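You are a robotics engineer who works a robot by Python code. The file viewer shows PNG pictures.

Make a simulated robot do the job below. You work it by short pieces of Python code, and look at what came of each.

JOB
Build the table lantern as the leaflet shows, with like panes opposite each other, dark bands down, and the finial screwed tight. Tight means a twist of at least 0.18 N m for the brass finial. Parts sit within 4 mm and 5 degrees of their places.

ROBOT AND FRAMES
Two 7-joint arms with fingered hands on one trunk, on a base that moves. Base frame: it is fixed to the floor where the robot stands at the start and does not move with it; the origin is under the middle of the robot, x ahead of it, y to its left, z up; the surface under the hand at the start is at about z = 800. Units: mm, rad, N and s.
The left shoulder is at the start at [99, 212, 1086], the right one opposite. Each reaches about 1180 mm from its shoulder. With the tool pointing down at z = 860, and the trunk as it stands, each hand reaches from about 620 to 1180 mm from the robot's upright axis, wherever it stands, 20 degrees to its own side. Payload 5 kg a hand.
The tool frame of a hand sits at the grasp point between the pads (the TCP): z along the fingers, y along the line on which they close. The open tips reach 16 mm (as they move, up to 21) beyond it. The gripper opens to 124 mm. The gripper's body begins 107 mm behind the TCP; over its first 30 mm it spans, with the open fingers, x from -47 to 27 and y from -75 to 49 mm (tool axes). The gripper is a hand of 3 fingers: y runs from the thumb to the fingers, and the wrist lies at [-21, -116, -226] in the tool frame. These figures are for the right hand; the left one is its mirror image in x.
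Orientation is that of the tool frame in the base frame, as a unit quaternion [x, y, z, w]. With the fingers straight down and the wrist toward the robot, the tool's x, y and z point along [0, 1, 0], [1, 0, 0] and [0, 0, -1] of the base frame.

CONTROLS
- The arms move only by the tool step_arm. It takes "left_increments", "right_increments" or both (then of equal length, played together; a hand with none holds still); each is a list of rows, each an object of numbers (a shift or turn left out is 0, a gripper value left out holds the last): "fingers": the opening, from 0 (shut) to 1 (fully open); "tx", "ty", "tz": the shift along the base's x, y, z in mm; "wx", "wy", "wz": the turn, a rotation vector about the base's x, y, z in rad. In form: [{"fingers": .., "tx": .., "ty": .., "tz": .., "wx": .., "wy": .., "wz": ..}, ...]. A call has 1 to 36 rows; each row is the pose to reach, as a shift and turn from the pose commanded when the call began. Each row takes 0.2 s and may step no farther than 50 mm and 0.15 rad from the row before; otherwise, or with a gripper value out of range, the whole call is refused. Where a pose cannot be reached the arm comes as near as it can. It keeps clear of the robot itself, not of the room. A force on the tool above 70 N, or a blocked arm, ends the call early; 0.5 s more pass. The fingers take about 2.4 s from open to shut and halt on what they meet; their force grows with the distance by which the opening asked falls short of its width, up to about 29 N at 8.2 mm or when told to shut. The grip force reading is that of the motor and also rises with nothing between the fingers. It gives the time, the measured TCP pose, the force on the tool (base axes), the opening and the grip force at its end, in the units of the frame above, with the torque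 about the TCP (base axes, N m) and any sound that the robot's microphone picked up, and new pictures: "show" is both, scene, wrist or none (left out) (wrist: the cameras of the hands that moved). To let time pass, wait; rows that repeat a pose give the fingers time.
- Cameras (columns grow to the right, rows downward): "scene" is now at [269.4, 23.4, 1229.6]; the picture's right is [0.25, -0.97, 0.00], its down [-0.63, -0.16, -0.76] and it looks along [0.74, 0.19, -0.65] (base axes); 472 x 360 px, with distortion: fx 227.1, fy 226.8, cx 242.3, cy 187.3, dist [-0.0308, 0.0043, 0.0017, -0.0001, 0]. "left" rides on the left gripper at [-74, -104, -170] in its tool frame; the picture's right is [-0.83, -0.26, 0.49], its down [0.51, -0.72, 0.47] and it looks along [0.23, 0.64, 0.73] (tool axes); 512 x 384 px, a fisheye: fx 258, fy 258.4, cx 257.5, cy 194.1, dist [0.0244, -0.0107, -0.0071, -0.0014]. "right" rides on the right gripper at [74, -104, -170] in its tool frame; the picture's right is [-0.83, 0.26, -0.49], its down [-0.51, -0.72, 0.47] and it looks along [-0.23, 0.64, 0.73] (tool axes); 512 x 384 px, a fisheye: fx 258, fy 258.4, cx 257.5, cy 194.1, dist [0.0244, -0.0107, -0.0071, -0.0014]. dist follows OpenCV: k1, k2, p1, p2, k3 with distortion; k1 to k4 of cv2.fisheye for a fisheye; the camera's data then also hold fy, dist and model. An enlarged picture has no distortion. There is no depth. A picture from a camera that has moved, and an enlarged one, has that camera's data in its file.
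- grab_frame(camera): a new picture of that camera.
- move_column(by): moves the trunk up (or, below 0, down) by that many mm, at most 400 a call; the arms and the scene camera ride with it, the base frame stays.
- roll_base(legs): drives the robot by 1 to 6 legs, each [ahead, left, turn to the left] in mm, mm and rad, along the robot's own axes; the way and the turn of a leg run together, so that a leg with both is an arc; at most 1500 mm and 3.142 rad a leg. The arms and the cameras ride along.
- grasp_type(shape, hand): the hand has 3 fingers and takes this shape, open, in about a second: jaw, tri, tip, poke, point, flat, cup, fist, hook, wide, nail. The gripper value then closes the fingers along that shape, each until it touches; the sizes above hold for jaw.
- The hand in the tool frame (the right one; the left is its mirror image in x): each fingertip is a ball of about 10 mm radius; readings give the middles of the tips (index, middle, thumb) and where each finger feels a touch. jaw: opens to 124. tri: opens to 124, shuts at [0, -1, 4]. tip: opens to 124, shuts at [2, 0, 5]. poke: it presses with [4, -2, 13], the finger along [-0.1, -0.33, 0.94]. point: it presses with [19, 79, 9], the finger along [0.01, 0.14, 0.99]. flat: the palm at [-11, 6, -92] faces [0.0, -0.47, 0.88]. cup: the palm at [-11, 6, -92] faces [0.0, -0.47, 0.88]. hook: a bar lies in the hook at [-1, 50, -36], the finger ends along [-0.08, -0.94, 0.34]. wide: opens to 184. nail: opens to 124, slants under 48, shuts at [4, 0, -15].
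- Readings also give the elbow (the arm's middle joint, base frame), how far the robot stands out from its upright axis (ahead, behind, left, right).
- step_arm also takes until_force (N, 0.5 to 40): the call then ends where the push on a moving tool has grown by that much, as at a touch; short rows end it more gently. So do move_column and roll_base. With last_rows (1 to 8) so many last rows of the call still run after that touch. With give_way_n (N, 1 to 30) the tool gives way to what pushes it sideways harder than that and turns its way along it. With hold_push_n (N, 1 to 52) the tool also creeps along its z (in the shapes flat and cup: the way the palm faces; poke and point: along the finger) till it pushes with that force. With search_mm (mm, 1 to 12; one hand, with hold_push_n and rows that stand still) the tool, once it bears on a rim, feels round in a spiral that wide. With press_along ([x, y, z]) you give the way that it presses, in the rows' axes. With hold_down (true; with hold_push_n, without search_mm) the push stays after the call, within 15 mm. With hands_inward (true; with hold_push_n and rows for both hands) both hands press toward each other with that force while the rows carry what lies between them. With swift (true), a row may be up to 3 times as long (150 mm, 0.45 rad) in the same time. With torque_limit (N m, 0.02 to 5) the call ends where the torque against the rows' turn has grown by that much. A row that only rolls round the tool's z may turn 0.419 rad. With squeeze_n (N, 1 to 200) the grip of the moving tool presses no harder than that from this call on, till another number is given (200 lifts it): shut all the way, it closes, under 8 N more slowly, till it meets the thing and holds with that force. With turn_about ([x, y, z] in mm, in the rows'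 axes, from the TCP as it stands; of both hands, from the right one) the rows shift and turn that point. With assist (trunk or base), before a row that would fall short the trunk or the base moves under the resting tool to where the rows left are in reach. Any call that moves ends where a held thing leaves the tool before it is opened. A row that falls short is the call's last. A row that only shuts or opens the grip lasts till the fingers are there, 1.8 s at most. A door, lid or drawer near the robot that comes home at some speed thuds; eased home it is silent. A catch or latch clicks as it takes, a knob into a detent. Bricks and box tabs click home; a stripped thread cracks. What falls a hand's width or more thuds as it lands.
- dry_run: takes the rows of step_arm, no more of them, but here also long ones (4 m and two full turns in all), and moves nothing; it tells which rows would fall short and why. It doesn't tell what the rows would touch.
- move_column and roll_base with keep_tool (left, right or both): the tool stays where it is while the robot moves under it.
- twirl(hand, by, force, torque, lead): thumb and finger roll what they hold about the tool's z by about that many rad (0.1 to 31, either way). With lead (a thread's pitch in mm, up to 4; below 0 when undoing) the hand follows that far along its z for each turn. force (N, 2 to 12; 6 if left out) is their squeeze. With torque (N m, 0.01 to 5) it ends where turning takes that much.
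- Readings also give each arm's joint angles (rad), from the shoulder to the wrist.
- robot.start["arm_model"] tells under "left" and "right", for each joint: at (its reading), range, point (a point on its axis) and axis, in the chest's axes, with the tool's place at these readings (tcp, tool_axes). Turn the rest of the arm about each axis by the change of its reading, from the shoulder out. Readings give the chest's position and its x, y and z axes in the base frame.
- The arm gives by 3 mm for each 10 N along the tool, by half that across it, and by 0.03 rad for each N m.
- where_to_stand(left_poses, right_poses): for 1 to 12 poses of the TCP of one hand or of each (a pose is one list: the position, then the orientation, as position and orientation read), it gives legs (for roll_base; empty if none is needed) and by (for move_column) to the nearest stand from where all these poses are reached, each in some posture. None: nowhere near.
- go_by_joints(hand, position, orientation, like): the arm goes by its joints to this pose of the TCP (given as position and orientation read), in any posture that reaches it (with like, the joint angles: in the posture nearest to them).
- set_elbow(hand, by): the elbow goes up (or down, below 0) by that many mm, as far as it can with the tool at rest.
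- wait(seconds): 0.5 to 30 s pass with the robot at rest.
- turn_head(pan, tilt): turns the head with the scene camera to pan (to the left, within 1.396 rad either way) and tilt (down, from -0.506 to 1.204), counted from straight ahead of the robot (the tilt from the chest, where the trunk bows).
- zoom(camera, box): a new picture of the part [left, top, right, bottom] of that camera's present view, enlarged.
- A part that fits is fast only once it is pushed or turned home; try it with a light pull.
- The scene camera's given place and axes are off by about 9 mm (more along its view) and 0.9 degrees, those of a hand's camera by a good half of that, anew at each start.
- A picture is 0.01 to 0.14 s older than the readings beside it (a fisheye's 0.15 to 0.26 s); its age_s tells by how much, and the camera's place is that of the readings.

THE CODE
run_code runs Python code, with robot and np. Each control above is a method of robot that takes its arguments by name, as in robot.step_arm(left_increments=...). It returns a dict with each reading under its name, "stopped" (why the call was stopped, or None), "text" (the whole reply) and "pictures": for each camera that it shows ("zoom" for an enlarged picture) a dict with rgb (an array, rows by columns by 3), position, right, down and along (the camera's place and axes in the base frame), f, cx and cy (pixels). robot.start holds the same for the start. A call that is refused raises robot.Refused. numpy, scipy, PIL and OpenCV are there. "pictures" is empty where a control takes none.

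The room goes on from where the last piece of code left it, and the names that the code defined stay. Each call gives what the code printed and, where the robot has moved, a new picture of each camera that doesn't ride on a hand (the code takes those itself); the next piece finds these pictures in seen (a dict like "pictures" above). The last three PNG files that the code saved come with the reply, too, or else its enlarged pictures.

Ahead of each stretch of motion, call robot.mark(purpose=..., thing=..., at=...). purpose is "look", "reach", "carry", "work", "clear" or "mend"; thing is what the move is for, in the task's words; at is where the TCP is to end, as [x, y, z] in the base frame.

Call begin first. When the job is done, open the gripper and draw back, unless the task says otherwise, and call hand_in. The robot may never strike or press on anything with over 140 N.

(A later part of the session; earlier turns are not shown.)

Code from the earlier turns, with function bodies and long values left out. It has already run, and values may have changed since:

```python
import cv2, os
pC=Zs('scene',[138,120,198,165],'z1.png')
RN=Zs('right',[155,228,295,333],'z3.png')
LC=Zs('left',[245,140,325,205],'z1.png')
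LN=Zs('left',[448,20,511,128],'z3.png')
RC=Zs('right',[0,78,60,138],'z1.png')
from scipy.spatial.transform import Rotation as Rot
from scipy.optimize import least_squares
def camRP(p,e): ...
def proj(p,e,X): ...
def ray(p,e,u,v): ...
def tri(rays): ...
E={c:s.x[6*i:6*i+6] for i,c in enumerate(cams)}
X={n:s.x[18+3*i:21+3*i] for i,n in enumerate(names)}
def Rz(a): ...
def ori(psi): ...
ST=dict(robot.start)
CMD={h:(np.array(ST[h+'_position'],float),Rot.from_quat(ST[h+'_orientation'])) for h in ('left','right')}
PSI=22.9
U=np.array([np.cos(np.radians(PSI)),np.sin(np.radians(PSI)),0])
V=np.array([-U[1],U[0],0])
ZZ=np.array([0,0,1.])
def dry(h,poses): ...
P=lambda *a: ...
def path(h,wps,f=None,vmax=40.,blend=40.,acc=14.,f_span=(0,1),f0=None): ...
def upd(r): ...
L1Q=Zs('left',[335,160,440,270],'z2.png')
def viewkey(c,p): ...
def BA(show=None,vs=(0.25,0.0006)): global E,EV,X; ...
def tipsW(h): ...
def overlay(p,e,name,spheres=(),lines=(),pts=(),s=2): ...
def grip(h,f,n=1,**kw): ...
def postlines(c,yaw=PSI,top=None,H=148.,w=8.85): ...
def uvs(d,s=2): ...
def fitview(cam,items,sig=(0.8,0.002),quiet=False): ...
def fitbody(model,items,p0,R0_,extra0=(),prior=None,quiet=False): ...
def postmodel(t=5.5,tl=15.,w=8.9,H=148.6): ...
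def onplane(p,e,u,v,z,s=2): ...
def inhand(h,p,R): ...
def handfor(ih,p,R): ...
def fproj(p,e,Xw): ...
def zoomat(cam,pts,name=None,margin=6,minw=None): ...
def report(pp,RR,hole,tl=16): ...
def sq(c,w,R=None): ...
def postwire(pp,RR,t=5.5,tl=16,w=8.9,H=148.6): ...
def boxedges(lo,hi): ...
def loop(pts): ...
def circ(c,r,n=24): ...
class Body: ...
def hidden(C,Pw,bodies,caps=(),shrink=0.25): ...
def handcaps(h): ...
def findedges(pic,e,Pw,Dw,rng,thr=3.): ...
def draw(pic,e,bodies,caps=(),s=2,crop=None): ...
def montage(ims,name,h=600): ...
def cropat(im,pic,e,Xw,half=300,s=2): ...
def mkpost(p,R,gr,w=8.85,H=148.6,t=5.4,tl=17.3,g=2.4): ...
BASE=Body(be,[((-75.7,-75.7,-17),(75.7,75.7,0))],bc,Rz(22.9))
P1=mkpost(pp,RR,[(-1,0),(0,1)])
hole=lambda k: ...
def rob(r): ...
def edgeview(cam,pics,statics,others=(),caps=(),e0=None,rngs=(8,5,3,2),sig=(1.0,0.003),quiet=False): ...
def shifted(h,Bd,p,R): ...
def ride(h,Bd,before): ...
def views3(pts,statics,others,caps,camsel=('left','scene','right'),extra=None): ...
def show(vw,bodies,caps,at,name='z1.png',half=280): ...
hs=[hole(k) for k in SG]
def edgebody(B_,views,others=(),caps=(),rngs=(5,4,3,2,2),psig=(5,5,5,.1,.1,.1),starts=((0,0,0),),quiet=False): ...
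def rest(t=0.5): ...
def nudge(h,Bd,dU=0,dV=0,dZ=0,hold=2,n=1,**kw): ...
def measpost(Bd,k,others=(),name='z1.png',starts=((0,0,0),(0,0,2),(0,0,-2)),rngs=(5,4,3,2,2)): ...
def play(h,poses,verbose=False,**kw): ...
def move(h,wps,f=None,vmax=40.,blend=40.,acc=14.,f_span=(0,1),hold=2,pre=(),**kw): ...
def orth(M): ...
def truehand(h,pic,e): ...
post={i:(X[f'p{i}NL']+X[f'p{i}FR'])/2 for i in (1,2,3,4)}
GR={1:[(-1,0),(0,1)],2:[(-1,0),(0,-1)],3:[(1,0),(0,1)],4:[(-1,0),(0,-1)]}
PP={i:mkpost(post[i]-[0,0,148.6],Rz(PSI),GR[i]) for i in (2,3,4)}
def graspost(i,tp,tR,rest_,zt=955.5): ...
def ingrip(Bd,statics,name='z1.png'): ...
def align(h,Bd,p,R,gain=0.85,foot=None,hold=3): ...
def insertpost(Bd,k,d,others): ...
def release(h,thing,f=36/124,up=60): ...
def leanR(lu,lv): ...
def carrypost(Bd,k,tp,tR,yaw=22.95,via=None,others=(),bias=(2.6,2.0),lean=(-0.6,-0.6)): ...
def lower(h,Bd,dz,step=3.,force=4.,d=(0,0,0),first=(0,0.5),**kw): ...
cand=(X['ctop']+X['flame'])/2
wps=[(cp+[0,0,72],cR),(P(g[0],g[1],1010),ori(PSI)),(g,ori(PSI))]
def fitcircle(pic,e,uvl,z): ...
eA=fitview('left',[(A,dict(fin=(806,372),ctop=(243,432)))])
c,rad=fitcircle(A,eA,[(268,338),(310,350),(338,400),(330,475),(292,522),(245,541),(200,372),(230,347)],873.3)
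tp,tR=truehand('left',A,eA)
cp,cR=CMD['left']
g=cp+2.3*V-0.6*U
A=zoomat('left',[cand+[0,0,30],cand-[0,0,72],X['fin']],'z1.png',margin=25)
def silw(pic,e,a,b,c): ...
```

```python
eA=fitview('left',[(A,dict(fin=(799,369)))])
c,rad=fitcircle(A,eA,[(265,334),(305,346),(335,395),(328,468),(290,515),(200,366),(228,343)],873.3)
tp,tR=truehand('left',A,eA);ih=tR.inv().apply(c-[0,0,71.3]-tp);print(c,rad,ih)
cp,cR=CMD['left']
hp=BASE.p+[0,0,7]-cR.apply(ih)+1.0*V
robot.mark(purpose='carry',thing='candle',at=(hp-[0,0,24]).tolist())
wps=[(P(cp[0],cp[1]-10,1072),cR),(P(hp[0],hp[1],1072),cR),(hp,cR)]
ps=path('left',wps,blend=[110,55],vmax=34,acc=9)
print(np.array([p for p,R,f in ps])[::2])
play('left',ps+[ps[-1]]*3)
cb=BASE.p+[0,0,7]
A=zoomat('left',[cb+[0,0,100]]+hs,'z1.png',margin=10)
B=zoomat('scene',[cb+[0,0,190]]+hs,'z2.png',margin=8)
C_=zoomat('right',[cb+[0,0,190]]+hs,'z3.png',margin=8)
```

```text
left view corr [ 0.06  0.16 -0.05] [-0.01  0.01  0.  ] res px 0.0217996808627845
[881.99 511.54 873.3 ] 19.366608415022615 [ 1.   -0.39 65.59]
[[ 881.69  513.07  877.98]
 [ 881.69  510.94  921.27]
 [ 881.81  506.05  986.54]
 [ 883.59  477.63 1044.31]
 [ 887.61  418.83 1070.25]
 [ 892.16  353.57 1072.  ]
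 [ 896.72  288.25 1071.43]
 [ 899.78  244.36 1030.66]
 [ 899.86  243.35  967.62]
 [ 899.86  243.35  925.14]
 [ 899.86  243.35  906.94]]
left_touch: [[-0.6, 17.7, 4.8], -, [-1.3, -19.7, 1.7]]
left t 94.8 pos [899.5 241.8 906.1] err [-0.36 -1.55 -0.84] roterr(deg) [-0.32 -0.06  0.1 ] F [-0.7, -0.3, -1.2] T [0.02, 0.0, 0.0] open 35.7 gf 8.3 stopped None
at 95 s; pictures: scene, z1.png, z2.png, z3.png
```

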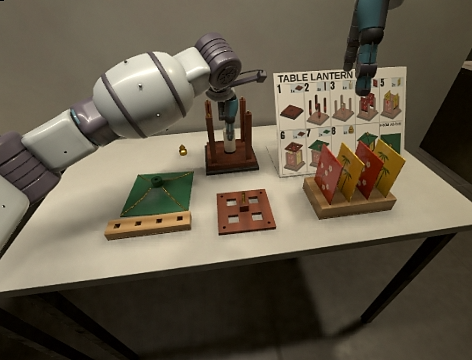

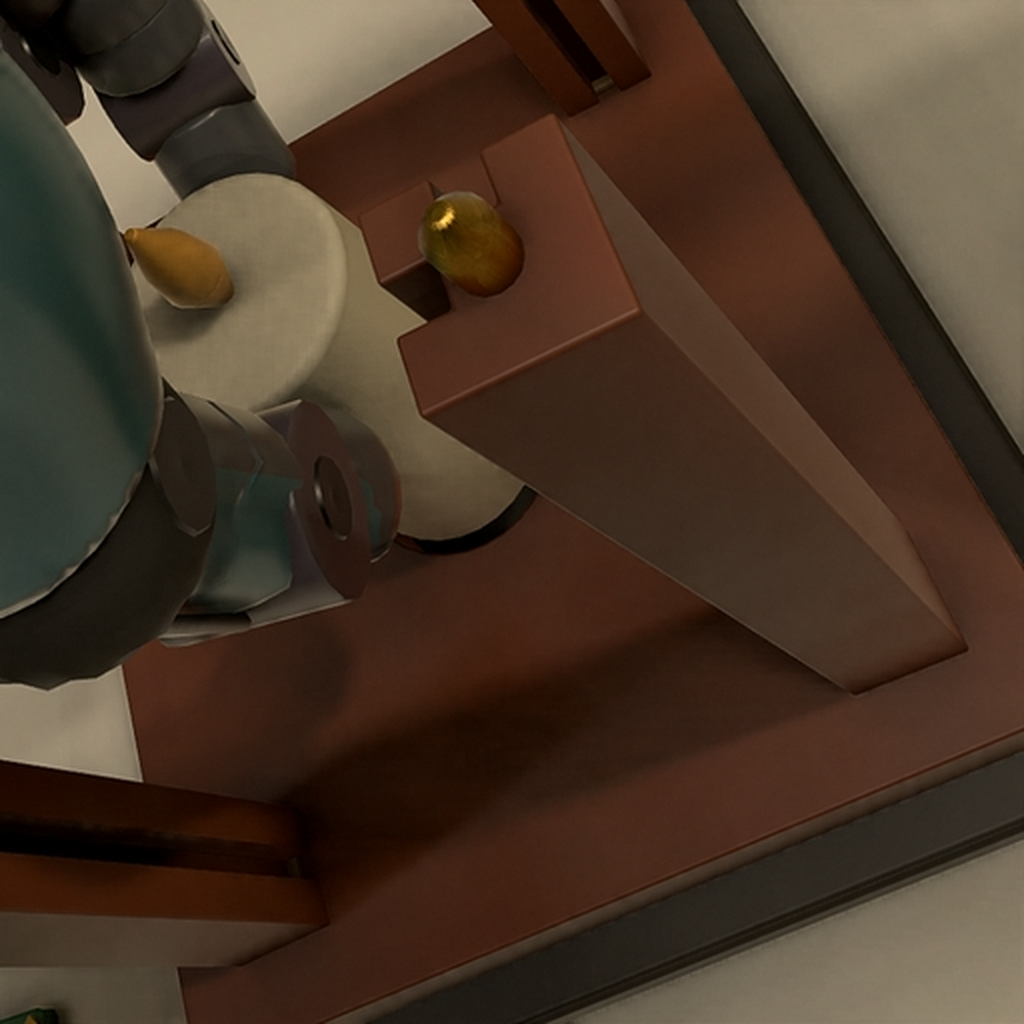

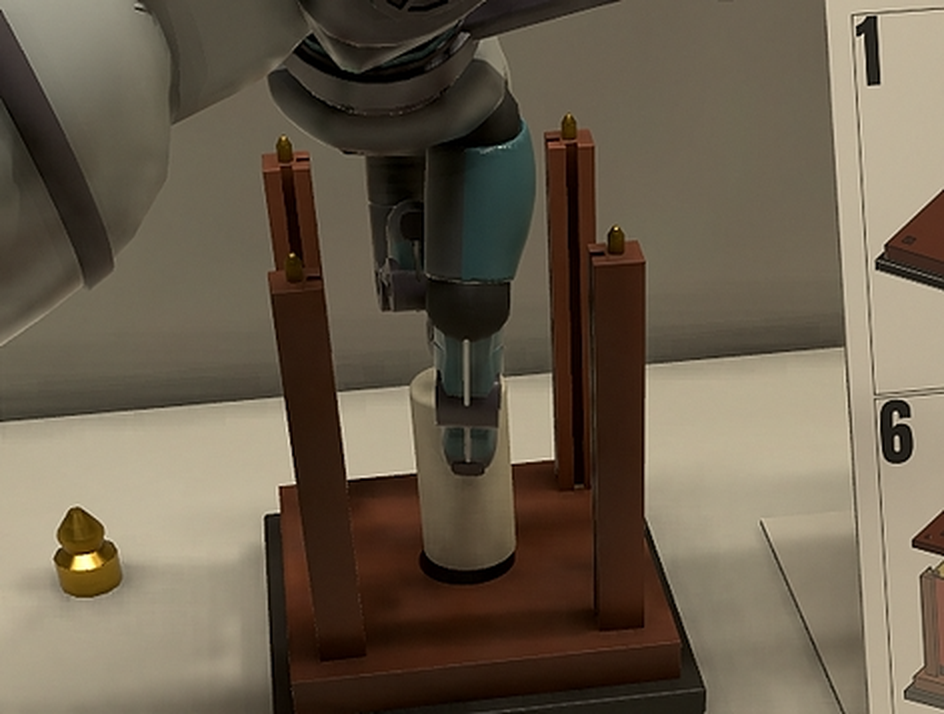

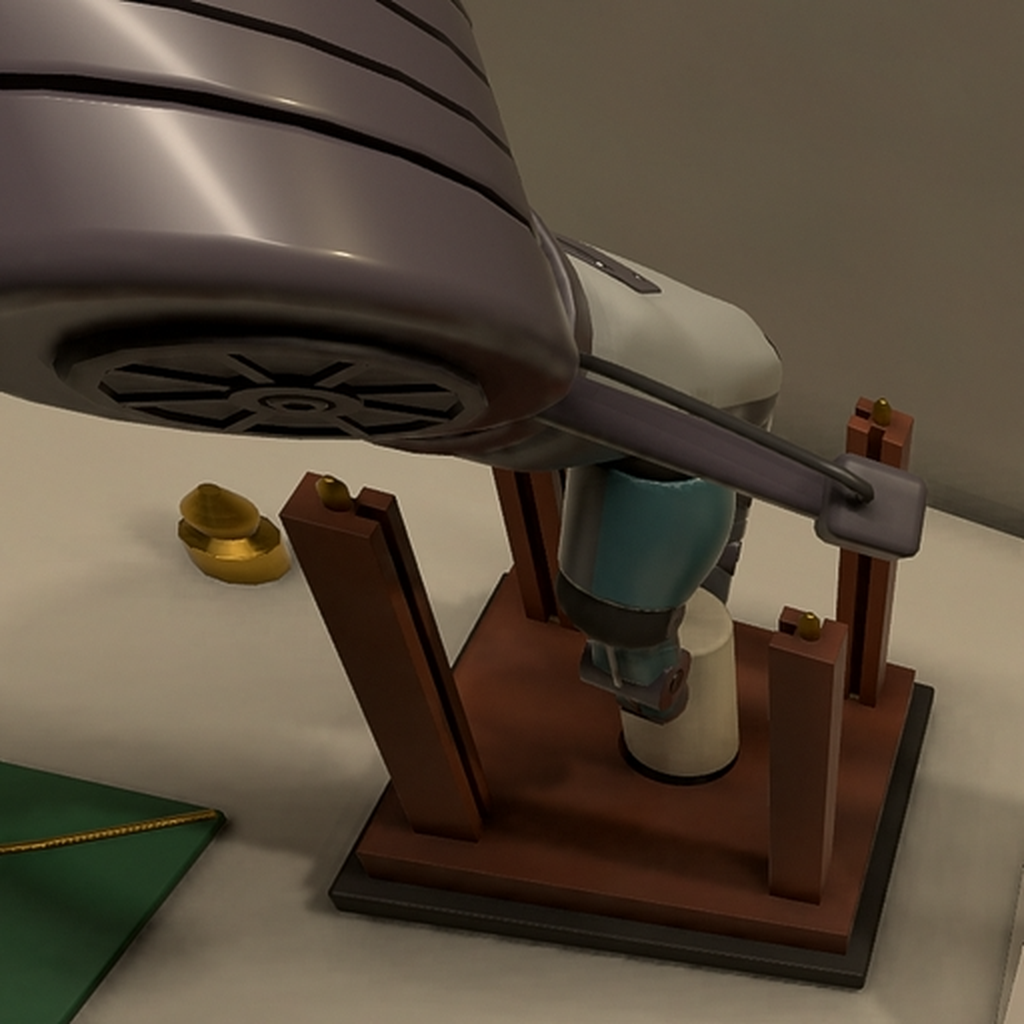

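```python
POSTS=[P1,PP[2],PP[3],PP[4]]
for b in POSTS: b.p[2]=BASE.p[2];b.R=Rz(np.degrees(np.arctan2(*b.R.apply([1,0,0])[[1,0]])))
be=loop([(75.7*a,75.7*b,0) for a,b in((1,1),(1,-1),(-1,-1),(-1,1))])
BASE2=Body(be,BASE.boxes,BASE.p,BASE.R)
for b in POSTS: b.edges=[e for e in b.edges if min(e[0][2],e[1][2])>=0]
caps=handcaps('left')+[(cb+[0,0,z],21) for z in range(0,80,8)]
eA=edgeview('left',[A],[BASE2]+POSTS,[],caps);eB=edgeview('scene',[B],[BASE2]+POSTS,[],caps,sig=(.5,.001));eC=edgeview('right',[C_],[BASE2]+POSTS,[],caps)
B2=zoomat('scene',[cb+[0,0,30],cb],margin=8);C2=zoomat('right',[cb+[0,0,30],cb],margin=8)
def cylbody(p,R,r,H,C,rb=None):
    """edges of a cylinder as seen from C: the near half of the foot, both sides and the top"""
    d=R.inv().apply(C-p);a0=np.arctan2(d[1],d[0]);al=np.arccos(r/np.hypot(d[0],d[1]))
    rb=rb or r
    arc=[P(rb*np.cos(t),rb*np.sin(t),0) for t in np.linspace(a0-al*0.9,a0+al*0.9,16)]
    ed=list(zip(arc[:-1],arc[1:]))
    for s in (-1,1):
        q=P(r*np.cos(a0+s*al),r*np.sin(a0+s*al),0);ed.append((q+[0,0,3],q+[0,0,H-3]))
    return ed
def fitmulti(p,R,edgefn,views,others,caps,rngs=(8,5,3,2,2),psig=(5,5,5,.1,.1,.001),boxes=(),name=None,at=None,half=220):
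    x=np.zeros(6);sg=np.array(psig);p0=np.array(p,float);R0_=R
    for rng in rngs:
        p=p0+x[:3];R=Rot.from_rotvec(x[3:])*R0_;M=[];Bs=[]
        for pic,e in views:
            C=camRP(pic,e)[1];B_=Body(edgefn(p,R,C),list(boxes),p,R);q0,d0=B_.samples(1.5);q=p+R.apply(q0);Bs.append(B_)
            ok,t,n,w=findedges(pic,e,q,R.apply(d0),rng);ok&=~hidden(C,q,list(others)+[B_],caps)
            if ok.any(): M.append((pic,e,q0[ok],t[ok],n[ok],w[ok]))
        def rs(x):
            R=Rot.from_rotvec(x[3:])*R0_
            return np.concatenate([((proj(pic,e,p0+x[:3]+R.apply(q))-t)*n).sum(1) for pic,e,q,t,n,w in M])
        W=np.concatenate([m[5] for m in M])
        s=least_squares(lambda x:np.concatenate([rob(rs(x)/(0.35*rng))*W*0.5,x/sg]),x,x_scale=sg,max_nfev=15);x=s.x
    p=p0+x[:3];R=Rot.from_rotvec(x[3:])*R0_;sd=np.sqrt(np.diag(np.linalg.pinv(s.jac.T@s.jac)))
    print('pos',p,'sd',sd[:3],'yaw',np.degrees(np.arctan2(*R.apply([1,0,0])[[1,0]])).round(2),'lean U,V',np.degrees([R.apply(ZZ)@U,R.apply(ZZ)@V]),'sd',np.degrees(sd[3:]),'n',[len(m[2]) for m in M],'med',np.median(np.abs(rs(x))).round(2))
    if name:
        for B_ in Bs: B_.p=p;B_.R=R
        montage([cropat(draw(pic,e,[B_]+list(others),caps),pic,e,p if at is None else at,half) for (pic,e),B_ in zip(views,Bs)],name,2*half)
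    return p,R
HOLEC=Body(circ((0,0,0),20.0),[],BASE.p,BASE.R)
caps=handcaps('left')
cpos,cRr=fitmulti(BASE.p+[0,0,5.5],Rz(0),lambda p,R,C:cylbody(p,R,18.6,71.3,C,18.3),[(A,eA),(B2,eB),(C2,eC)],POSTS+[HOLEC],caps,name='z1.png',half=260)
d=cpos-BASE.p;print(d@U,d@V,d[2])
```

```text
left view [0.8  1.23 1.29] [ 0.21 -0.03  0.06] n 316 med px 0.43
scene view [-0.11  0.33  0.28] [-0.03  0.01  0.01] n 771 med px 0.37
right view [-0.98  0.03  1.46] [0.13 0.04 0.19] n 569 med px 0.26
pos [898.65 240.61 839.58] sd [0.2  0.18 0.26] yaw -0.03 lean U,V [2.5  0.79] sd [0.46 0.66 0.06] n [20, 66, 54] med 0.47
-1.7853442160376418 -2.0539027119963627 5.231190579875715
at 95 s; pictures: z1.png
```

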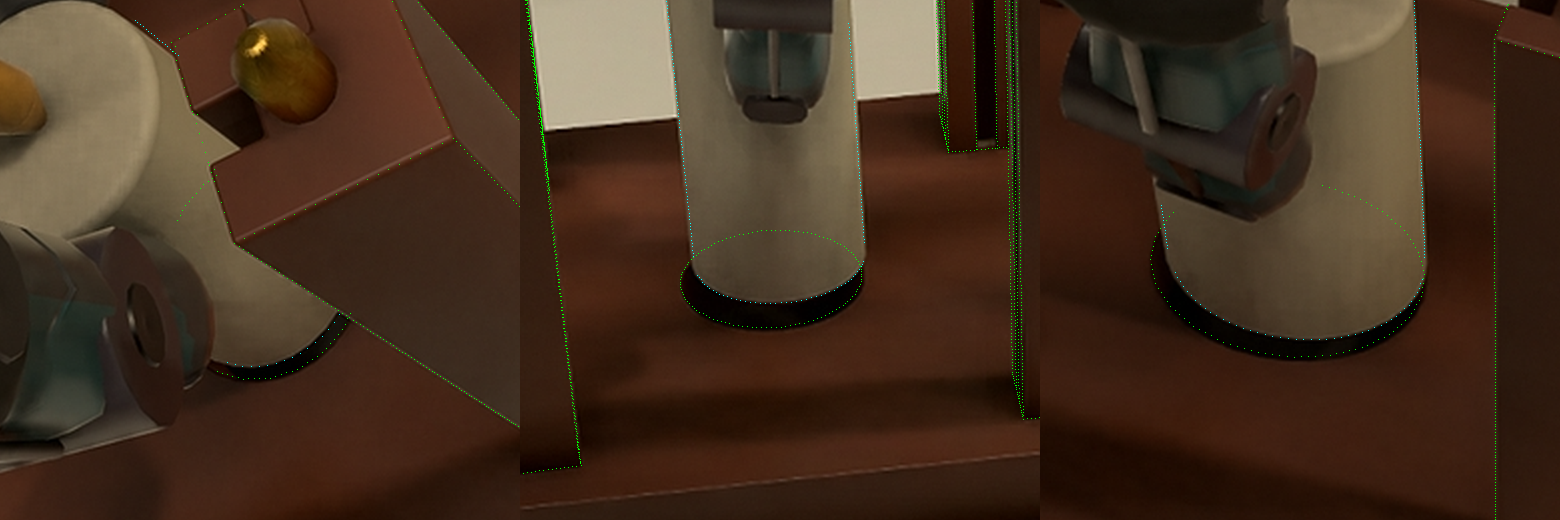

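```python
r=lower('left',None,27,d=1.5*U+2.1*V,step=3,force=3.0,first=(0.5,1.5))
rest(0.5)
B=zoomat('scene',[cb+[0,0,190]]+hs,'z2.png',margin=8)
C2=zoomat('right',[cb+[0,0,60],cb],'z3.png',margin=8)
```

```text
left_touch: [[0.0, 17.7, 5.2], -, [0.2, -18.6, 4.1]]
left t 97.6 pos [899.7 243.9 883.8] err [-0.72 -1.97  0.04] roterr(deg) [-0.35  0.09  0.1 ] F [-0.7, 0.0, 0.8] T [-0.02, 0.03, 0.02] open 34.5 gf 7.6 stopped stopped in row 12 (left hand): the force on the tool changed by as much as was asked; the commanded pose now lies on the row's line, as far along as the tool got
went down 22.3
at 98 s; pictures: scene, z2.png, z3.png
```

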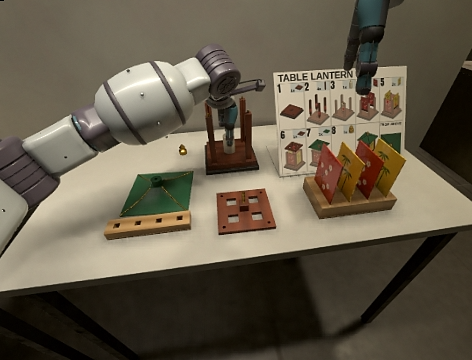

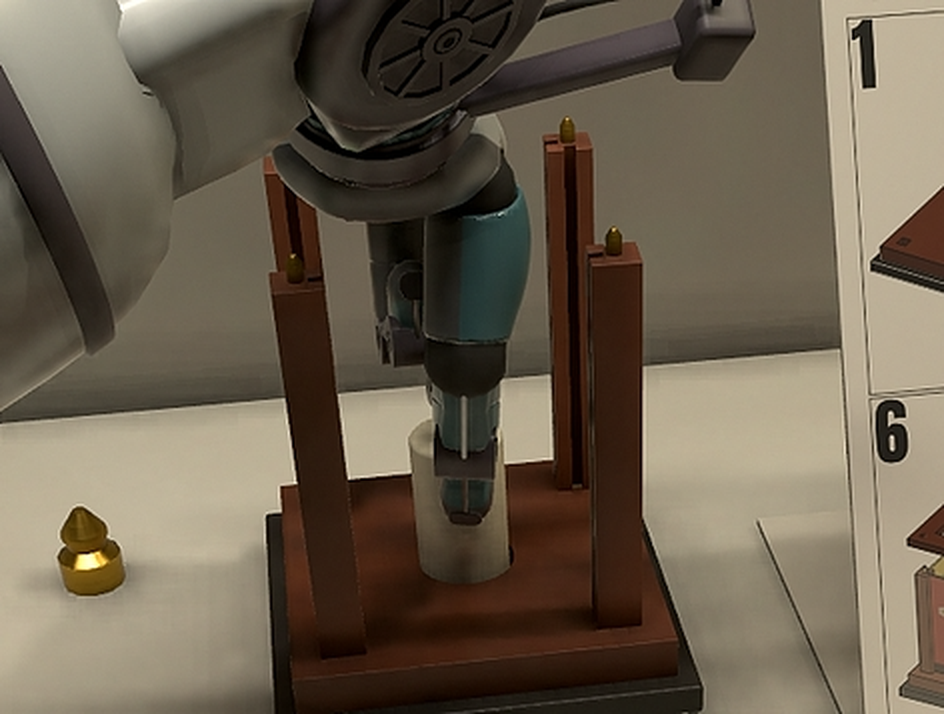

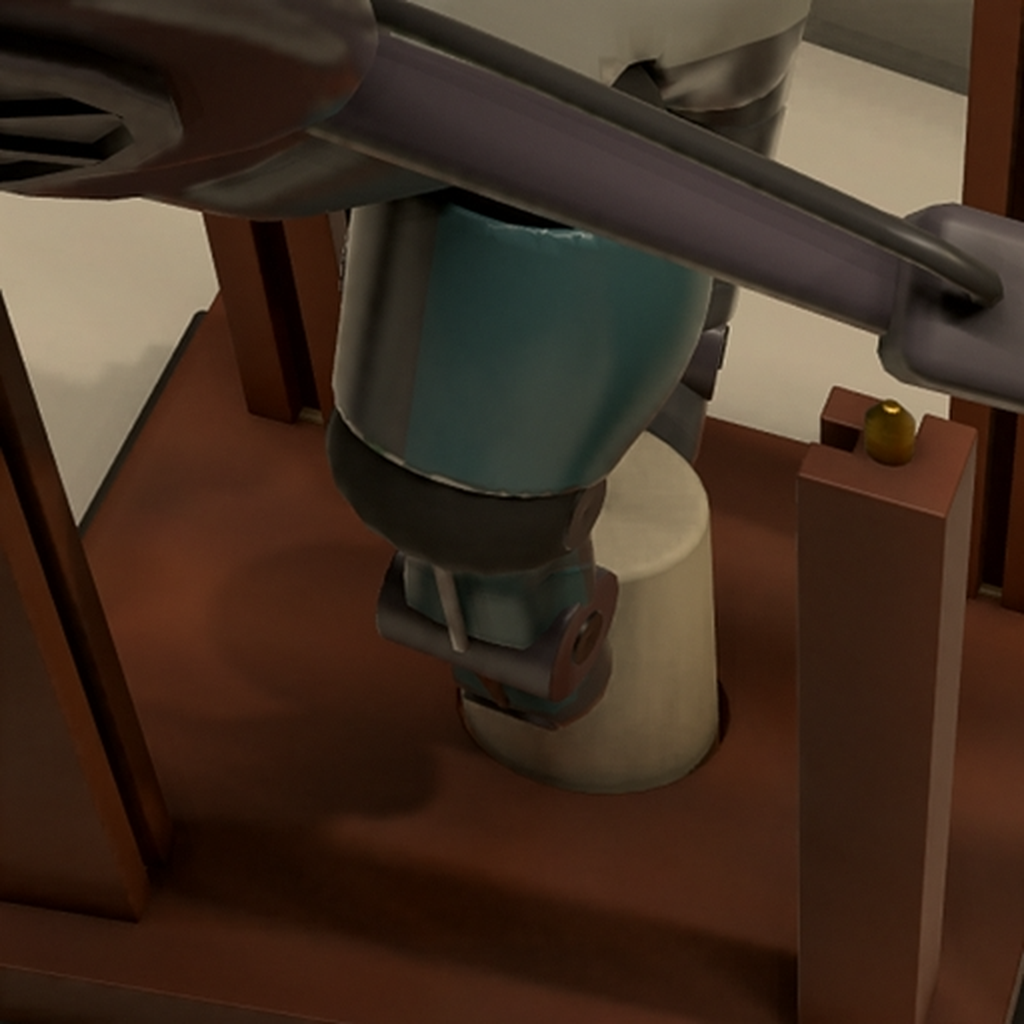

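```python
def tri2(obs): return tri([ray(p,E[c],(u+.5)/s-.5,(v+.5)/s-.5) for c,p,(u,v),s in obs])
def undist(p,u,v):
    K=np.array([[p['f'],0,p['cx']],[0,p['fy'],p['cy']],[0,0,1]]);q=np.array([[[u,v]]],float)
    n=(cv2.fisheye.undistortPoints(q,K,p['dist']) if p['model']=='fisheye' else cv2.undistortPoints(q,K,p['dist']))[0,0]
    return n[0]*p['f']+p['cx'],n[1]*p['f']+p['cy']
S0=robot.start['pictures']['scene']
UV=lambda q:np.array([(q-BASE.p)@U,(q-BASE.p)@V,q[2]])
for nm,a,b in (('TL',(99,687),(274,72)),('TR',(435,319),(407,66)),('BL',(277,979),(279,177))):
    q=tri([ray(LN,E['left'],a[0]/2,a[1]/2),ray(S0,E['scene'],*undist(S0,*b))]);print(nm,q,UV(q))
pane={i:(X[f'n{i}F']+X[f'n{i}N'])/2 for i in (1,2,3,4)}
for i in pane:
    d=X[f'n{i}F']-X[f'n{i}N'];print(i,pane[i],UV(pane[i]),np.linalg.norm(d),np.degrees(np.arctan2(d[1],d[0])))
print(X['nrNL'])
def tiltR(th): return Rot.from_rotvec(-np.radians(th)*V)*ori(PSI+90)
at=lambda u,v,z:P(*(BASE.p+u*U+v*V)[:2],z)
zz=lambda q,z:P(q[0],q[1],z)
def drytest(th):
    T=tiltR(th)
    a=[(zz(pane[1],1000),ori(PSI+90)),(zz(pane[1],942),ori(PSI+90)),(zz(pane[1],1010),ori(PSI+90)),(at(-60,-120,1135),ori(PSI+30)),(at(55,0,1135),ori(PSI)),(at(55,0,972),ori(PSI)),(at(55,0,1040),ori(PSI)),
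       (zz(pane[3],1020),ori(PSI+90)),(zz(pane[3],942),ori(PSI+90)),(zz(pane[3],1110),ori(PSI+90)),(at(-55,0,1135),ori(PSI)),(at(-55,0,972),ori(PSI))]
    b=[(zz(pane[2],1020),T),(zz(pane[2],942),T),(zz(pane[2],1010),T),(at(-60,-120,1135),T),(at(0,55,1135),T),(at(0,55,972),T),(at(0,55,1040),T),(zz(pane[4],1020),T),(zz(pane[4],942),T),(zz(pane[4],1010),T),(at(-60,-120,1135),T),(at(0,-55,1135),T),(at(0,-55,972),T)]
    return a,b
a,b=drytest(0);print(dry('right',a).split('\n')[0])
for th in (0,10,20,30): print(th,dry('right',drytest(th)[1]).split('\n')[0])
```

```text
TL [ 972.46  119.06 1065.82] [  18.9  -142.75 1065.82]
TR [1133.47 -268.45 1064.33] [  16.44 -562.37 1064.33]
BL [829.79  64.61 805.82] [-133.71 -137.39  805.82]
1 [753.26 -56.38 953.66] [-251.29 -219.06  953.66] 99.46286322022627 22.719629119343185
2 [ 772.17 -102.52  953.77] [-251.82 -268.92  953.77] 99.74876642683843 22.720564790571636
3 [ 790.54 -145.1   953.76] [-251.47 -315.3   953.76] 98.91942024783965 22.455205097958522
4 [ 810.83 -194.39  953.74] [-251.96 -368.6   953.74] 99.7511012095007 22.461800147567324
[685.6  -55.5  840.86]
right hand would fall short: row 11, 12 (row 11: the arm would meet the other arm; short by 16.0 mm and 0.07 rad; the last pose is in reach with the trunk moved by 100.0 mm; with assist the robot looks for a place from which the rows are in reach)
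0 right hand would fall short: row 4, 5, 6, 7, 8, 9, 10, 11, 12, 13 (row 4: the arm is stretched; short by 5.0 mm and 0.0 rad; no clear posture reaches the last pose from here; it does with the base 71.0 mm ahead and 71.0 to the left; it does with the tool turned by [0.209, -0.489, 0.0] rad about the base axes; with assist the robot looks for a place from which the rows are in reach)
10 right hand would fall short: row 5, 6, 8, 9, 10, 11, 12, 13 (row 5: the arm is stretched; short by 42.0 mm and 0.0 rad; another posture of the arm reaches the last pose; with assist the robot looks for a place from which the rows are in reach)
20 right hand would fall short: row 6, 7, 8, 9, 10, 11 (row 6: the arm would meet the other arm; short by 59.0 mm and 0.0 rad; another posture of the arm reaches the last pose; with assist the robot looks for a place from which the rows are in reach)
30 right hand would fall short: row 6, 7, 8, 9, 10, 11 (row 6: the arm would meet the other arm; short by 85.0 mm and 0.0 rad; another posture of the arm reaches the last pose; with assist the robot looks for a place from which the rows are in reach)
at 98 s; pictures: scene
```

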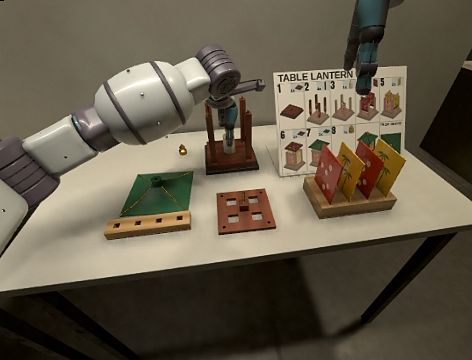

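```python
cp,cR=CMD['left']
park=(P(815,520,1075),ori(-50))
wps=[(P(cp[0],cp[1],1062),cR),park]
print(dry('left',[(p,R) for p,R,f in path('left',wps,blend=[42],acc=9,vmax=34)]).split('\n')[0])
robot.mark(purpose='clear',thing='candle',at=park[0].tolist())
play('left',[(cp,cR,52/124)])
r=move('left',wps,blend=[42],acc=9,vmax=34,hold=2)
def drytest(th):
    T=tiltR(th)
    a=[(zz(pane[1],1000),ori(PSI+90)),(zz(pane[1],942),ori(PSI+90)),(zz(pane[1],1010),ori(PSI+90)),(at(-130,-110,1135),ori(PSI+30)),(at(55,0,1135),ori(PSI)),(at(55,0,972),ori(PSI)),(at(55,0,1040),ori(PSI)),
       (zz(pane[3],1020),ori(PSI+90)),(zz(pane[3],942),ori(PSI+90)),(zz(pane[3],1110),ori(PSI+90)),(at(-55,0,1135),ori(PSI)),(at(-55,0,972),ori(PSI))]
    b=[(zz(pane[2],1020),T),(zz(pane[2],942),T),(zz(pane[2],1010),T),(at(-130,-120,1135),T),(at(0,55,1135),T),(at(0,55,972),T),(at(0,55,1040),T),(zz(pane[4],1020),T),(zz(pane[4],942),T),(zz(pane[4],1010),T),(at(-130,-120,1135),T),(at(0,-55,1135),T),(at(0,-55,972),T)]
    return a,b
a,b=drytest(0);print(dry('right',a).split('\n')[0])
for th in (15,25,35): print(th,dry('right',drytest(th)[1]).split('\n')[0])
A=zoomat('left',[h+[0,0,z] for h in hs for z in (0,165)],'z1.png',margin=8)
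```

```text
every row is in reach
left t 99.6 pos [899.8 243.9 883.5] err [-0.62 -1.97 -0.26] roterr(deg) [-0.32 -0.06  0.1 ] F [0.2, -0.2, -0.3] T [0.0, 0.01, -0.01] open 52.1 gf 0.1 stopped None
left t 103.9 pos [ 815.5  518.4 1076.8] err [ 0.5 -1.6  1.8] roterr(deg) [-0.23  0.28  0.13] F [0.2, -0.4, 0.5] T [0.04, 0.02, 0.03] open 52.0 gf 0.0 stopped None
every row is in reach
15 every row is in reach
25 every row is in reach
35 every row is in reach
at 104 s; pictures: scene, z1.png
```

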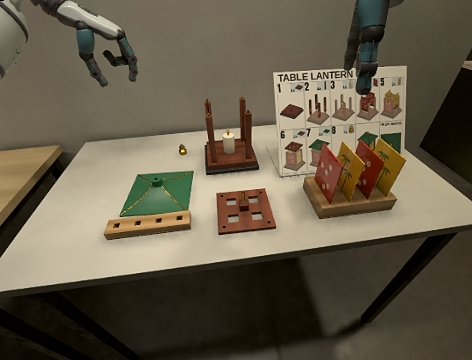

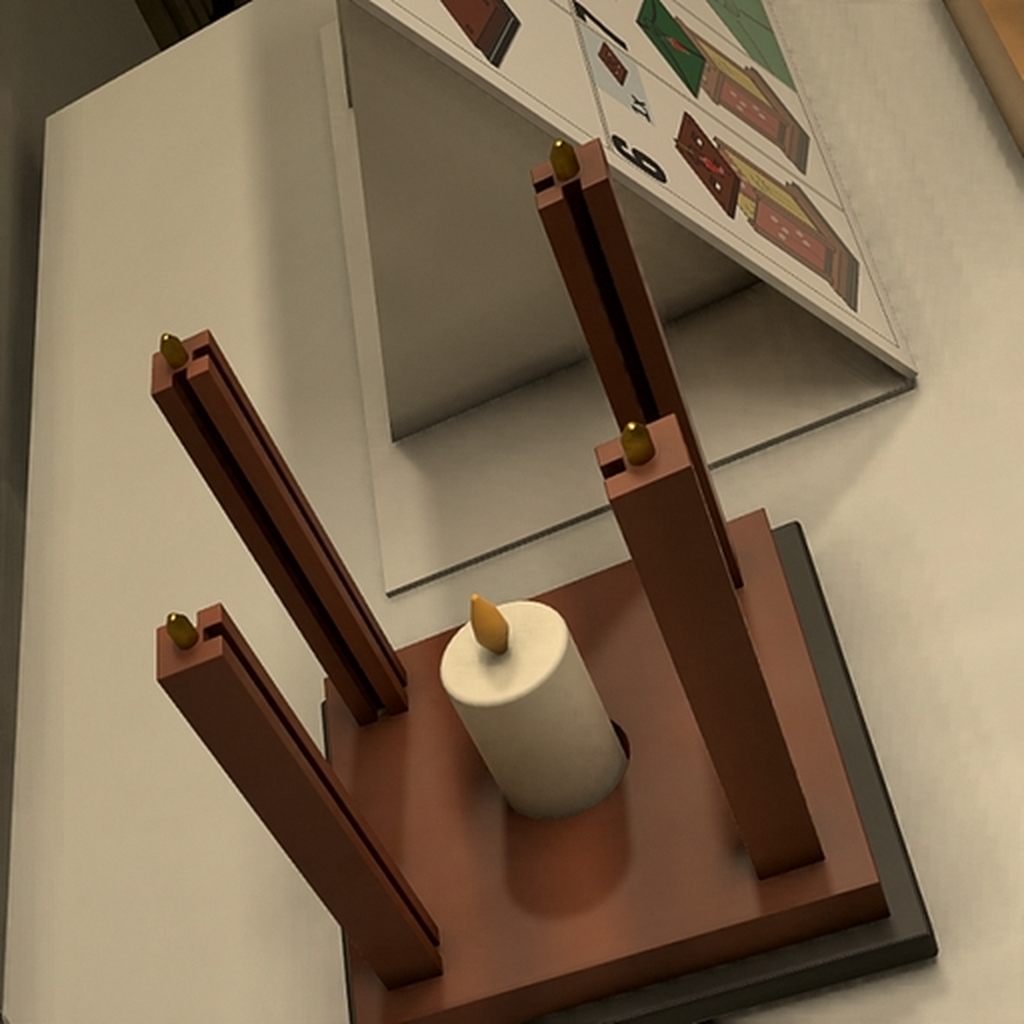

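```python
e1=E['left']+EV[viewkey('left',L1Q)]
q=[onplane(L1Q,e1,*uv,post[4][2]) for uv in ((613,251),(640,281),(684,260),(655,230))]
print('groove',[np.round(np.array([(x-post[4])@U,(x-post[4])@V]),2) for x in q])
q=[onplane(L1Q,e1,*uv,post[4][2]) for uv in ((483,207),(629,125),(742,230),(585,314))]
print('post',[np.round(np.array([(x-post[4])@U,(x-post[4])@V]),2) for x in q])
e2=E['right']+EV[viewkey('right',RN)]
q=[onplane(RN,e2,*uv,953.7) for uv in ((385,673),(398,674),(400,192),(413,192))];print('pane thick',np.linalg.norm(q[0]-q[1]),np.linalg.norm(q[2]-q[3]))
def mkpost2(p,R,gr,w=8.9,H=148.6,g=2.5,dp=4.8):
    ed=[];pts=[]
    for k,(a,b) in enumerate(((1,0),(0,1),(-1,0),(0,-1))):
        n=P(a,b,0);t=P(-b,a,0)
        pts.append(n*w-t*w)
        if (a,b) in gr: pts+=[n*w-t*g,n*(w-dp)-t*g,n*(w-dp)+t*g,n*w+t*g]
    ed+=loop([x+[0,0,H] for x in pts])
    ed+=[(x,x+[0,0,H]) for x in pts if max(abs(x[0]),abs(x[1]))>w-0.1]
    ed+=loop([(w,w,0),(w,-w,0),(-w,-w,0),(-w,w,0)])
    return Body(ed,[((-w,-w,0),(w,w,H)),((-3,-3,H),(3,3,H+8))],p,R)
PO={k:mkpost2(b.p,b.R,GR[i]) for k,b,i in (('FR',P1,1),('FL',PP[2],2),('NR',PP[3],3),('NL',PP[4],4))}
POSTS=list(PO.values())
CAN=Body([],[((-15,-15,0),(15,15,72)),((-4,-4,72),(4,4,96))],BASE.p-[0,0,17],Rz(PSI))
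lant=[h+[0,0,z] for h in hs for z in (0,165)]
B=zoomat('scene',lant,margin=6);C_=zoomat('right',lant,margin=6)
caps=handcaps('left')+handcaps('right')
eA=edgeview('left',[A],[BASE2]+POSTS,[CAN],caps);eB=edgeview('scene',[B],[BASE2]+POSTS,[CAN],caps,sig=(.5,.001));eC=edgeview('right',[C_],[BASE2]+POSTS,[CAN],caps)
tops=[h+[0,0,z] for h in hs for z in (135,160)]
A2=zoomat('left',tops,margin=4);B2=zoomat('scene',tops,margin=4);C2=zoomat('right',tops,margin=4)
vw=[(A,eA),(B,eB),(C_,eC),(A2,eA),(B2,eB),(C2,eC)]
for k,b in PO.items():
    print(k,end=' ');edgebody(b,vw,[x for x in POSTS if x is not b]+[CAN],caps,rngs=(4,3,2,2));print('   top',UV(b.p+b.R.apply([0,0,148.6])),'foot',UV(b.p))
draw(A2,eA,POSTS+[BASE2,CAN],caps).save('z1.png');draw(C2,eC,POSTS+[BASE2,CAN],caps).save('z2.png')
```

```text
groove [array([-3.83,  2.18]), array([-8.46,  2.39]), array([-8.68, -2.35]), array([-3.98, -2.49])]
post [array([8.72, 8.92]), array([ 8.96, -8.67]), array([-8.74, -8.69]), array([-8.88,  8.88])]
pane thick 2.6543150686962256 3.0659734251091333
left view [-0.76  2.79  1.32] [0.05 0.15 0.1 ] n 847 med px 0.27
scene view [-0.14  0.43  0.57] [-0.05  0.02  0.01] n 893 med px 0.27
right view [-0.92  0.2   1.64] [0.16 0.02 0.19] n 884 med px 0.25
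FR pos [971.64 213.9  834.39] sd [0.09 0.08 0.08] yaw 20.66 lean U,V [-0.02 -0.03] sd [0.05 0.05 0.23] n [263, 239, 191, 256, 180, 191] med 0.25
   top [ 55.   -55.15 982.99] foot [ 55.05 -55.06 834.39]
FL pos [929.05 315.   834.49] sd [0.1  0.09 0.08] yaw 22.82 lean U,V [-0.04  0.01] sd [0.05 0.05 0.24] n [198, 190, 262, 64, 146, 260] med 0.25
   top [ 55.07  54.66 983.09] foot [ 55.16  54.64 834.49]
NR pos [869.78 171.12 834.52] sd [0.11 0.13 0.09] yaw 21.24 lean U,V [ 0.01 -0.04] sd [0.06 0.06 0.26] n [152, 202, 138, 129, 91, 81] med 0.28
   top [-55.4  -54.93 983.12] foot [-55.43 -54.83 834.52]
NL pos [827.02 272.36 834.57] sd [0.09 0.11 0.07] yaw 115.11 lean U,V [-0.04 -0.  ] sd [0.05 0.05 0.23] n [145, 174, 195, 72, 72, 151] med 0.25
   top [-55.51  55.06 983.17] foot [-55.42  55.07 834.57]
Traceback (most recent call last):
  File "code65", line 31, in <module>
    draw(A2,eA,POSTS+[BASE2,CAN],caps).save('z1.png');draw(C2,eC,POSTS+[BASE2,CAN],caps).save('z2.png')
    ~~~~^^^^^^^^^^^^^^^^^^^^^^^^^^^^^^
  File "code30", line 88, in draw
    q=np.concatenate([np.linspace(a,b,max(2,int(np.linalg.norm(b-a)/0.8))) for a,b in B_.edges]);q=B_.p+B_.R.apply(q)
ValueError: need at least one array to concatenate
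at 104 s; pictures: 352_zoom.png, 354_zoom.png, 356_zoom.png
```

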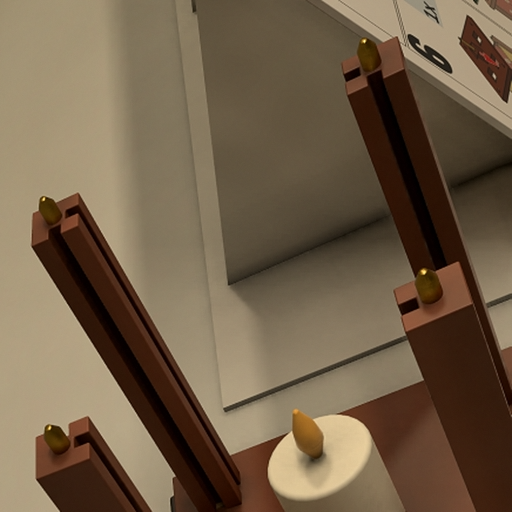

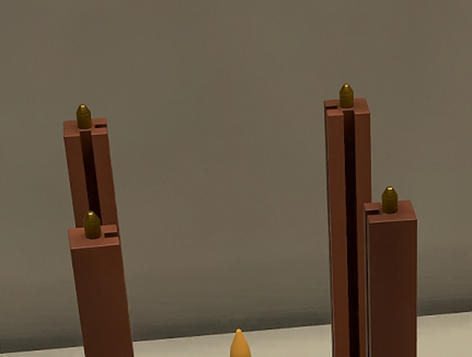

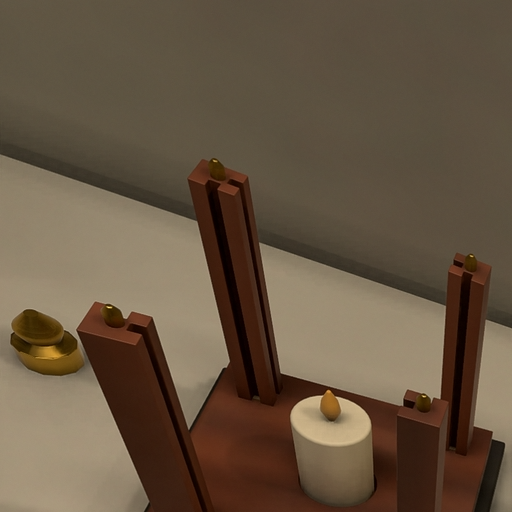

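```python
CAN.edges=circ((0,0,71.3),18.2)
RPSI=22.6+90
def panemodel(p,R,H=147.,W=49.75,T=1.5,bottom=True):
    # x = normal, y = along the width, origin = middle of the lower edge
    ed=boxedges((-T,-W,0),(T,W,H))
    if not bottom: ed=[(np.maximum(a,[-99,-99,36]),np.maximum(b,[-99,-99,36])) for a,b in ed if max(a[2],b[2])>1]
    return Body(ed,[((-T,-W,0),(T,W,H))],p,R)
PN={i:panemodel(pane[i]-[0,0,147],Rz(RPSI),bottom=False) for i in pane}
g=pane[1]-ori(RPSI).apply([-3,-0.5,0]);g[2]=978
robot.mark(purpose='reach',thing='red pane',at=[g[0],g[1],946.])
r=move('right',[(g+[0,0,50],ori(RPSI)),(g,ori(RPSI))],f=18/124,blend=[40],acc=11,hold=3)
print(ST['right_fingertips'])
caps=handcaps('right')
pts=[PN[i].p+PN[i].R.apply([0,y,z]) for i in (1,2,3) for y in (-50,50) for z in (40,147)]
C_=zoomat('right',pts,'z1.png',margin=6)
B=zoomat('scene',pts+[pane[1]+[0,0,70]],'z2.png',margin=6)
```

```text
right t 108.7 pos [750.6 -56.9 978.3] err [0.3  0.17 0.3 ] roterr(deg) [-0.02  0.11 -0.23] F [0.0, -1.9, -0.9] T [-0.04, 0.01, -0.01] open 17.4 gf 0.1 stopped None
[[7.2, 17.2, 4.9], [-14.6, 18.2, 4.5], [0.2, -20.3, 3.3]]
at 109 s; pictures: scene, z1.png, z2.png
```

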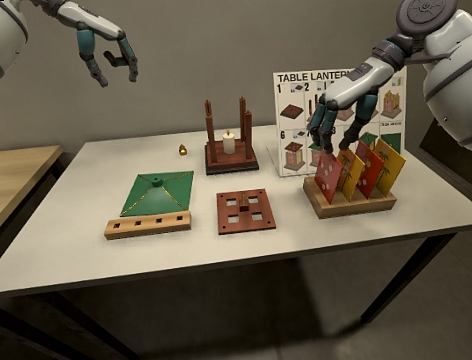

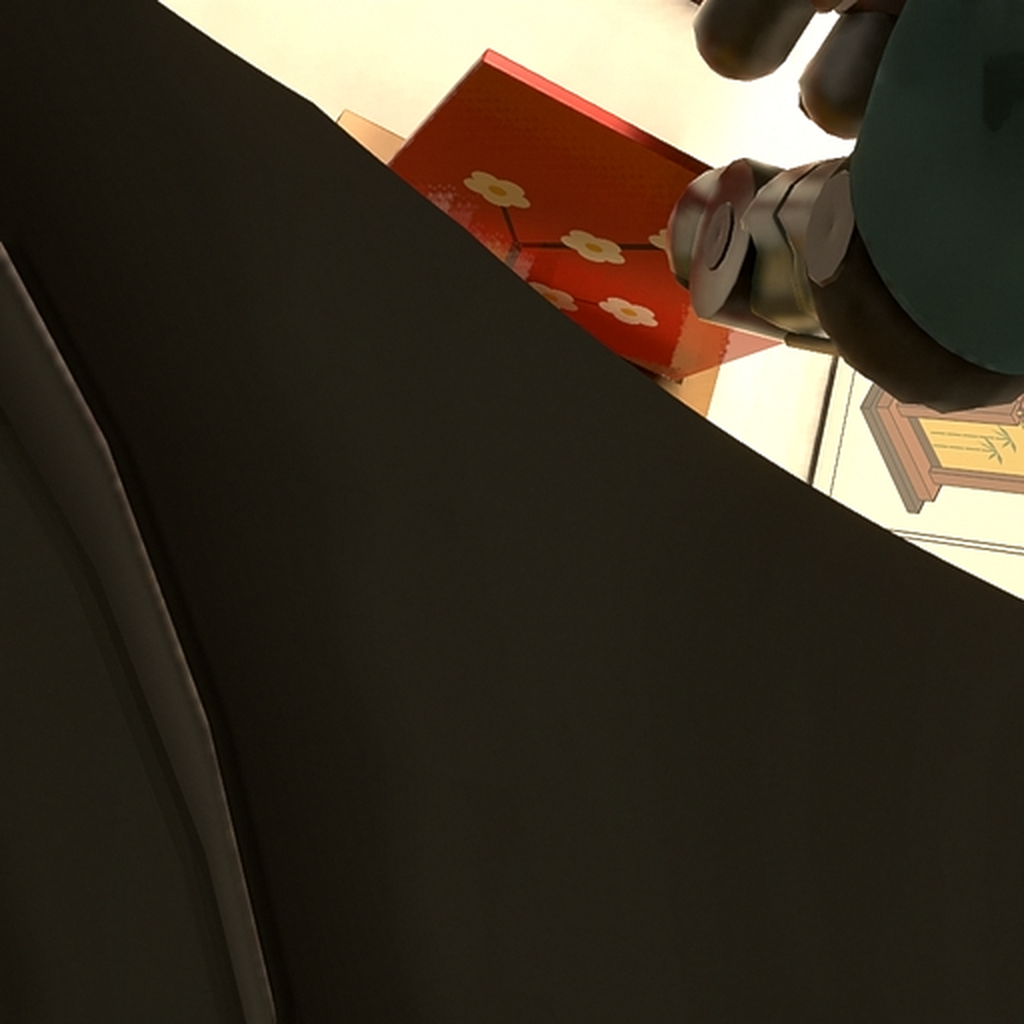

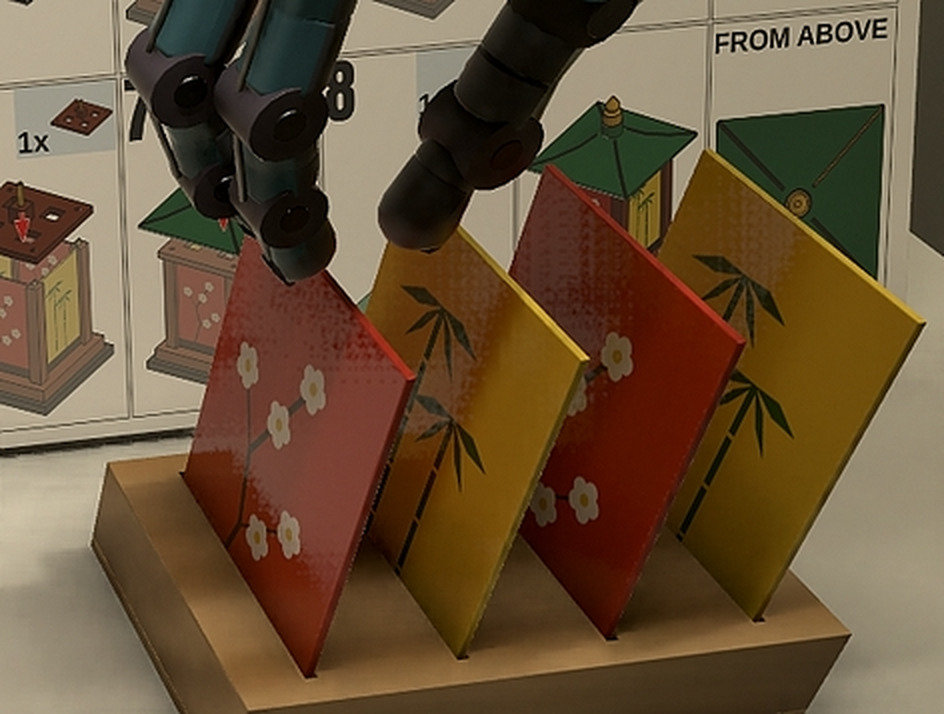

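```python
eB=edgeview('scene',[B],list(PN.values()),[],caps,sig=(.5,.001))
overlay(B,eB,'z1.png',[(c,9.5) for c in tipsW('right')],lines=[[X['n1F'],X['n1N']]])
overlay(C_,E['right'],'z2.png',[(c,9.5) for c in tipsW('right')],lines=[[X['n1F'],X['n1N'],X['n1N']-[0,0,113]]],s=1)
print([UV(t) for t in tipsW('right')],UV(pane[1]),ST['right_joint angles'],ST['right_elbow'])
```

```text
scene view [0.27 0.13 0.45] [-0.04 -0.01 -0.01] n 400 med px 0.48
[array([-260.99, -201.24,  973.42]), array([-239.18, -200.44,  973.78]), array([-254.33, -238.8 ,  974.99])] [-251.29 -219.06  953.66] [1.913, 0.48, -0.84, 1.482, 1.813, -1.78, -0.927] [524.1, -408.7, 985.3]
at 109 s; pictures: z1.png, z2.png
```

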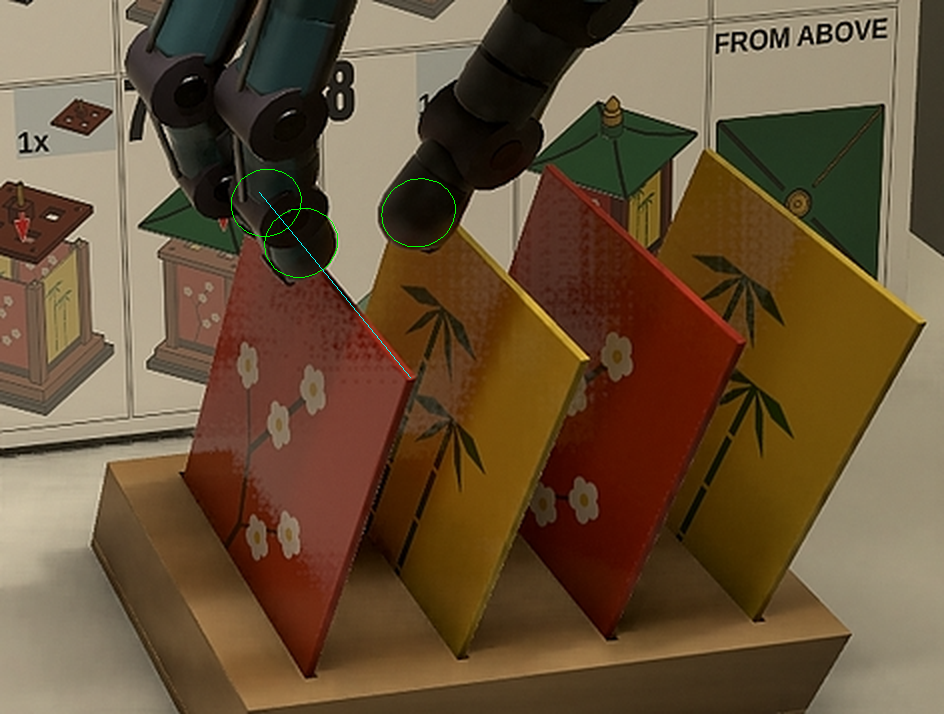

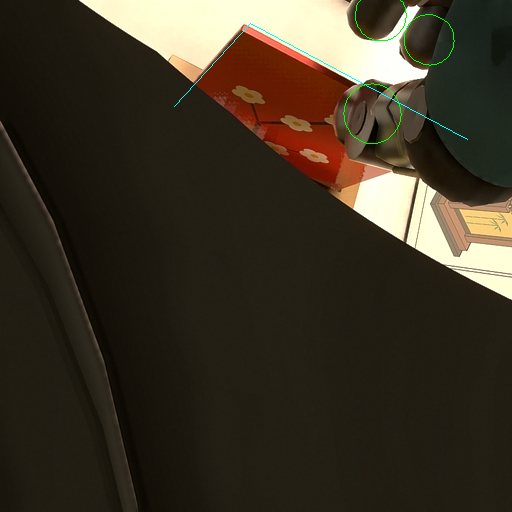

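```python
cp,cR=CMD['right'];g=P(cp[0],cp[1],945.5)
r=move('right',[(g,cR)],vmax=14,acc=8,f=15/124,hold=1)
grip('right',0.0,3,squeeze_n=10);print(ST['right_fingertips'])
B=zoomat('scene',pts+[pane[1]+[0,0,70]],'z2.png',margin=6)
caps=handcaps('right')
eB=edgeview('scene',[B],[PN[i] for i in (2,3,4)],[PN[1]],caps,sig=(.5,.001))
A=zoomat('left',pts,margin=6)
draw(B,eB,list(PN.values()),caps).save('z2.png')
```

```text
right t 109.9 pos [750.2 -57.9 946.5] err [-0.1  -0.83  1.  ] roterr(deg) [-0.02  0.11 -0.23] F [0.0, -0.1, 0.0] T [0.02, -0.02, 0.0] open 15.2 gf 0.1 stopped None
right_touch: [[9.2, 1.0, 6.5], [-15.1, 1.2, 4.3], [0.7, -1.4, 3.3]]
right t 111.1 pos [750.2 -57.9 946.4] err [-0.1  -0.83  0.9 ] roterr(deg) [ 0.09  0.13 -0.23] F [-0.4, 0.6, -1.0] T [-0.02, 0.02, -0.03] open 0.3 gf 9.6 stopped None
[[8.5, 8.5, 4.7], [-14.3, 9.6, 4.5], [-0.3, -11.5, 3.6]]
scene view [0.05 0.09 0.16] [-0.03 -0.02  0.01] n 276 med px 0.47
at 111 s; pictures: scene, z2.png
```

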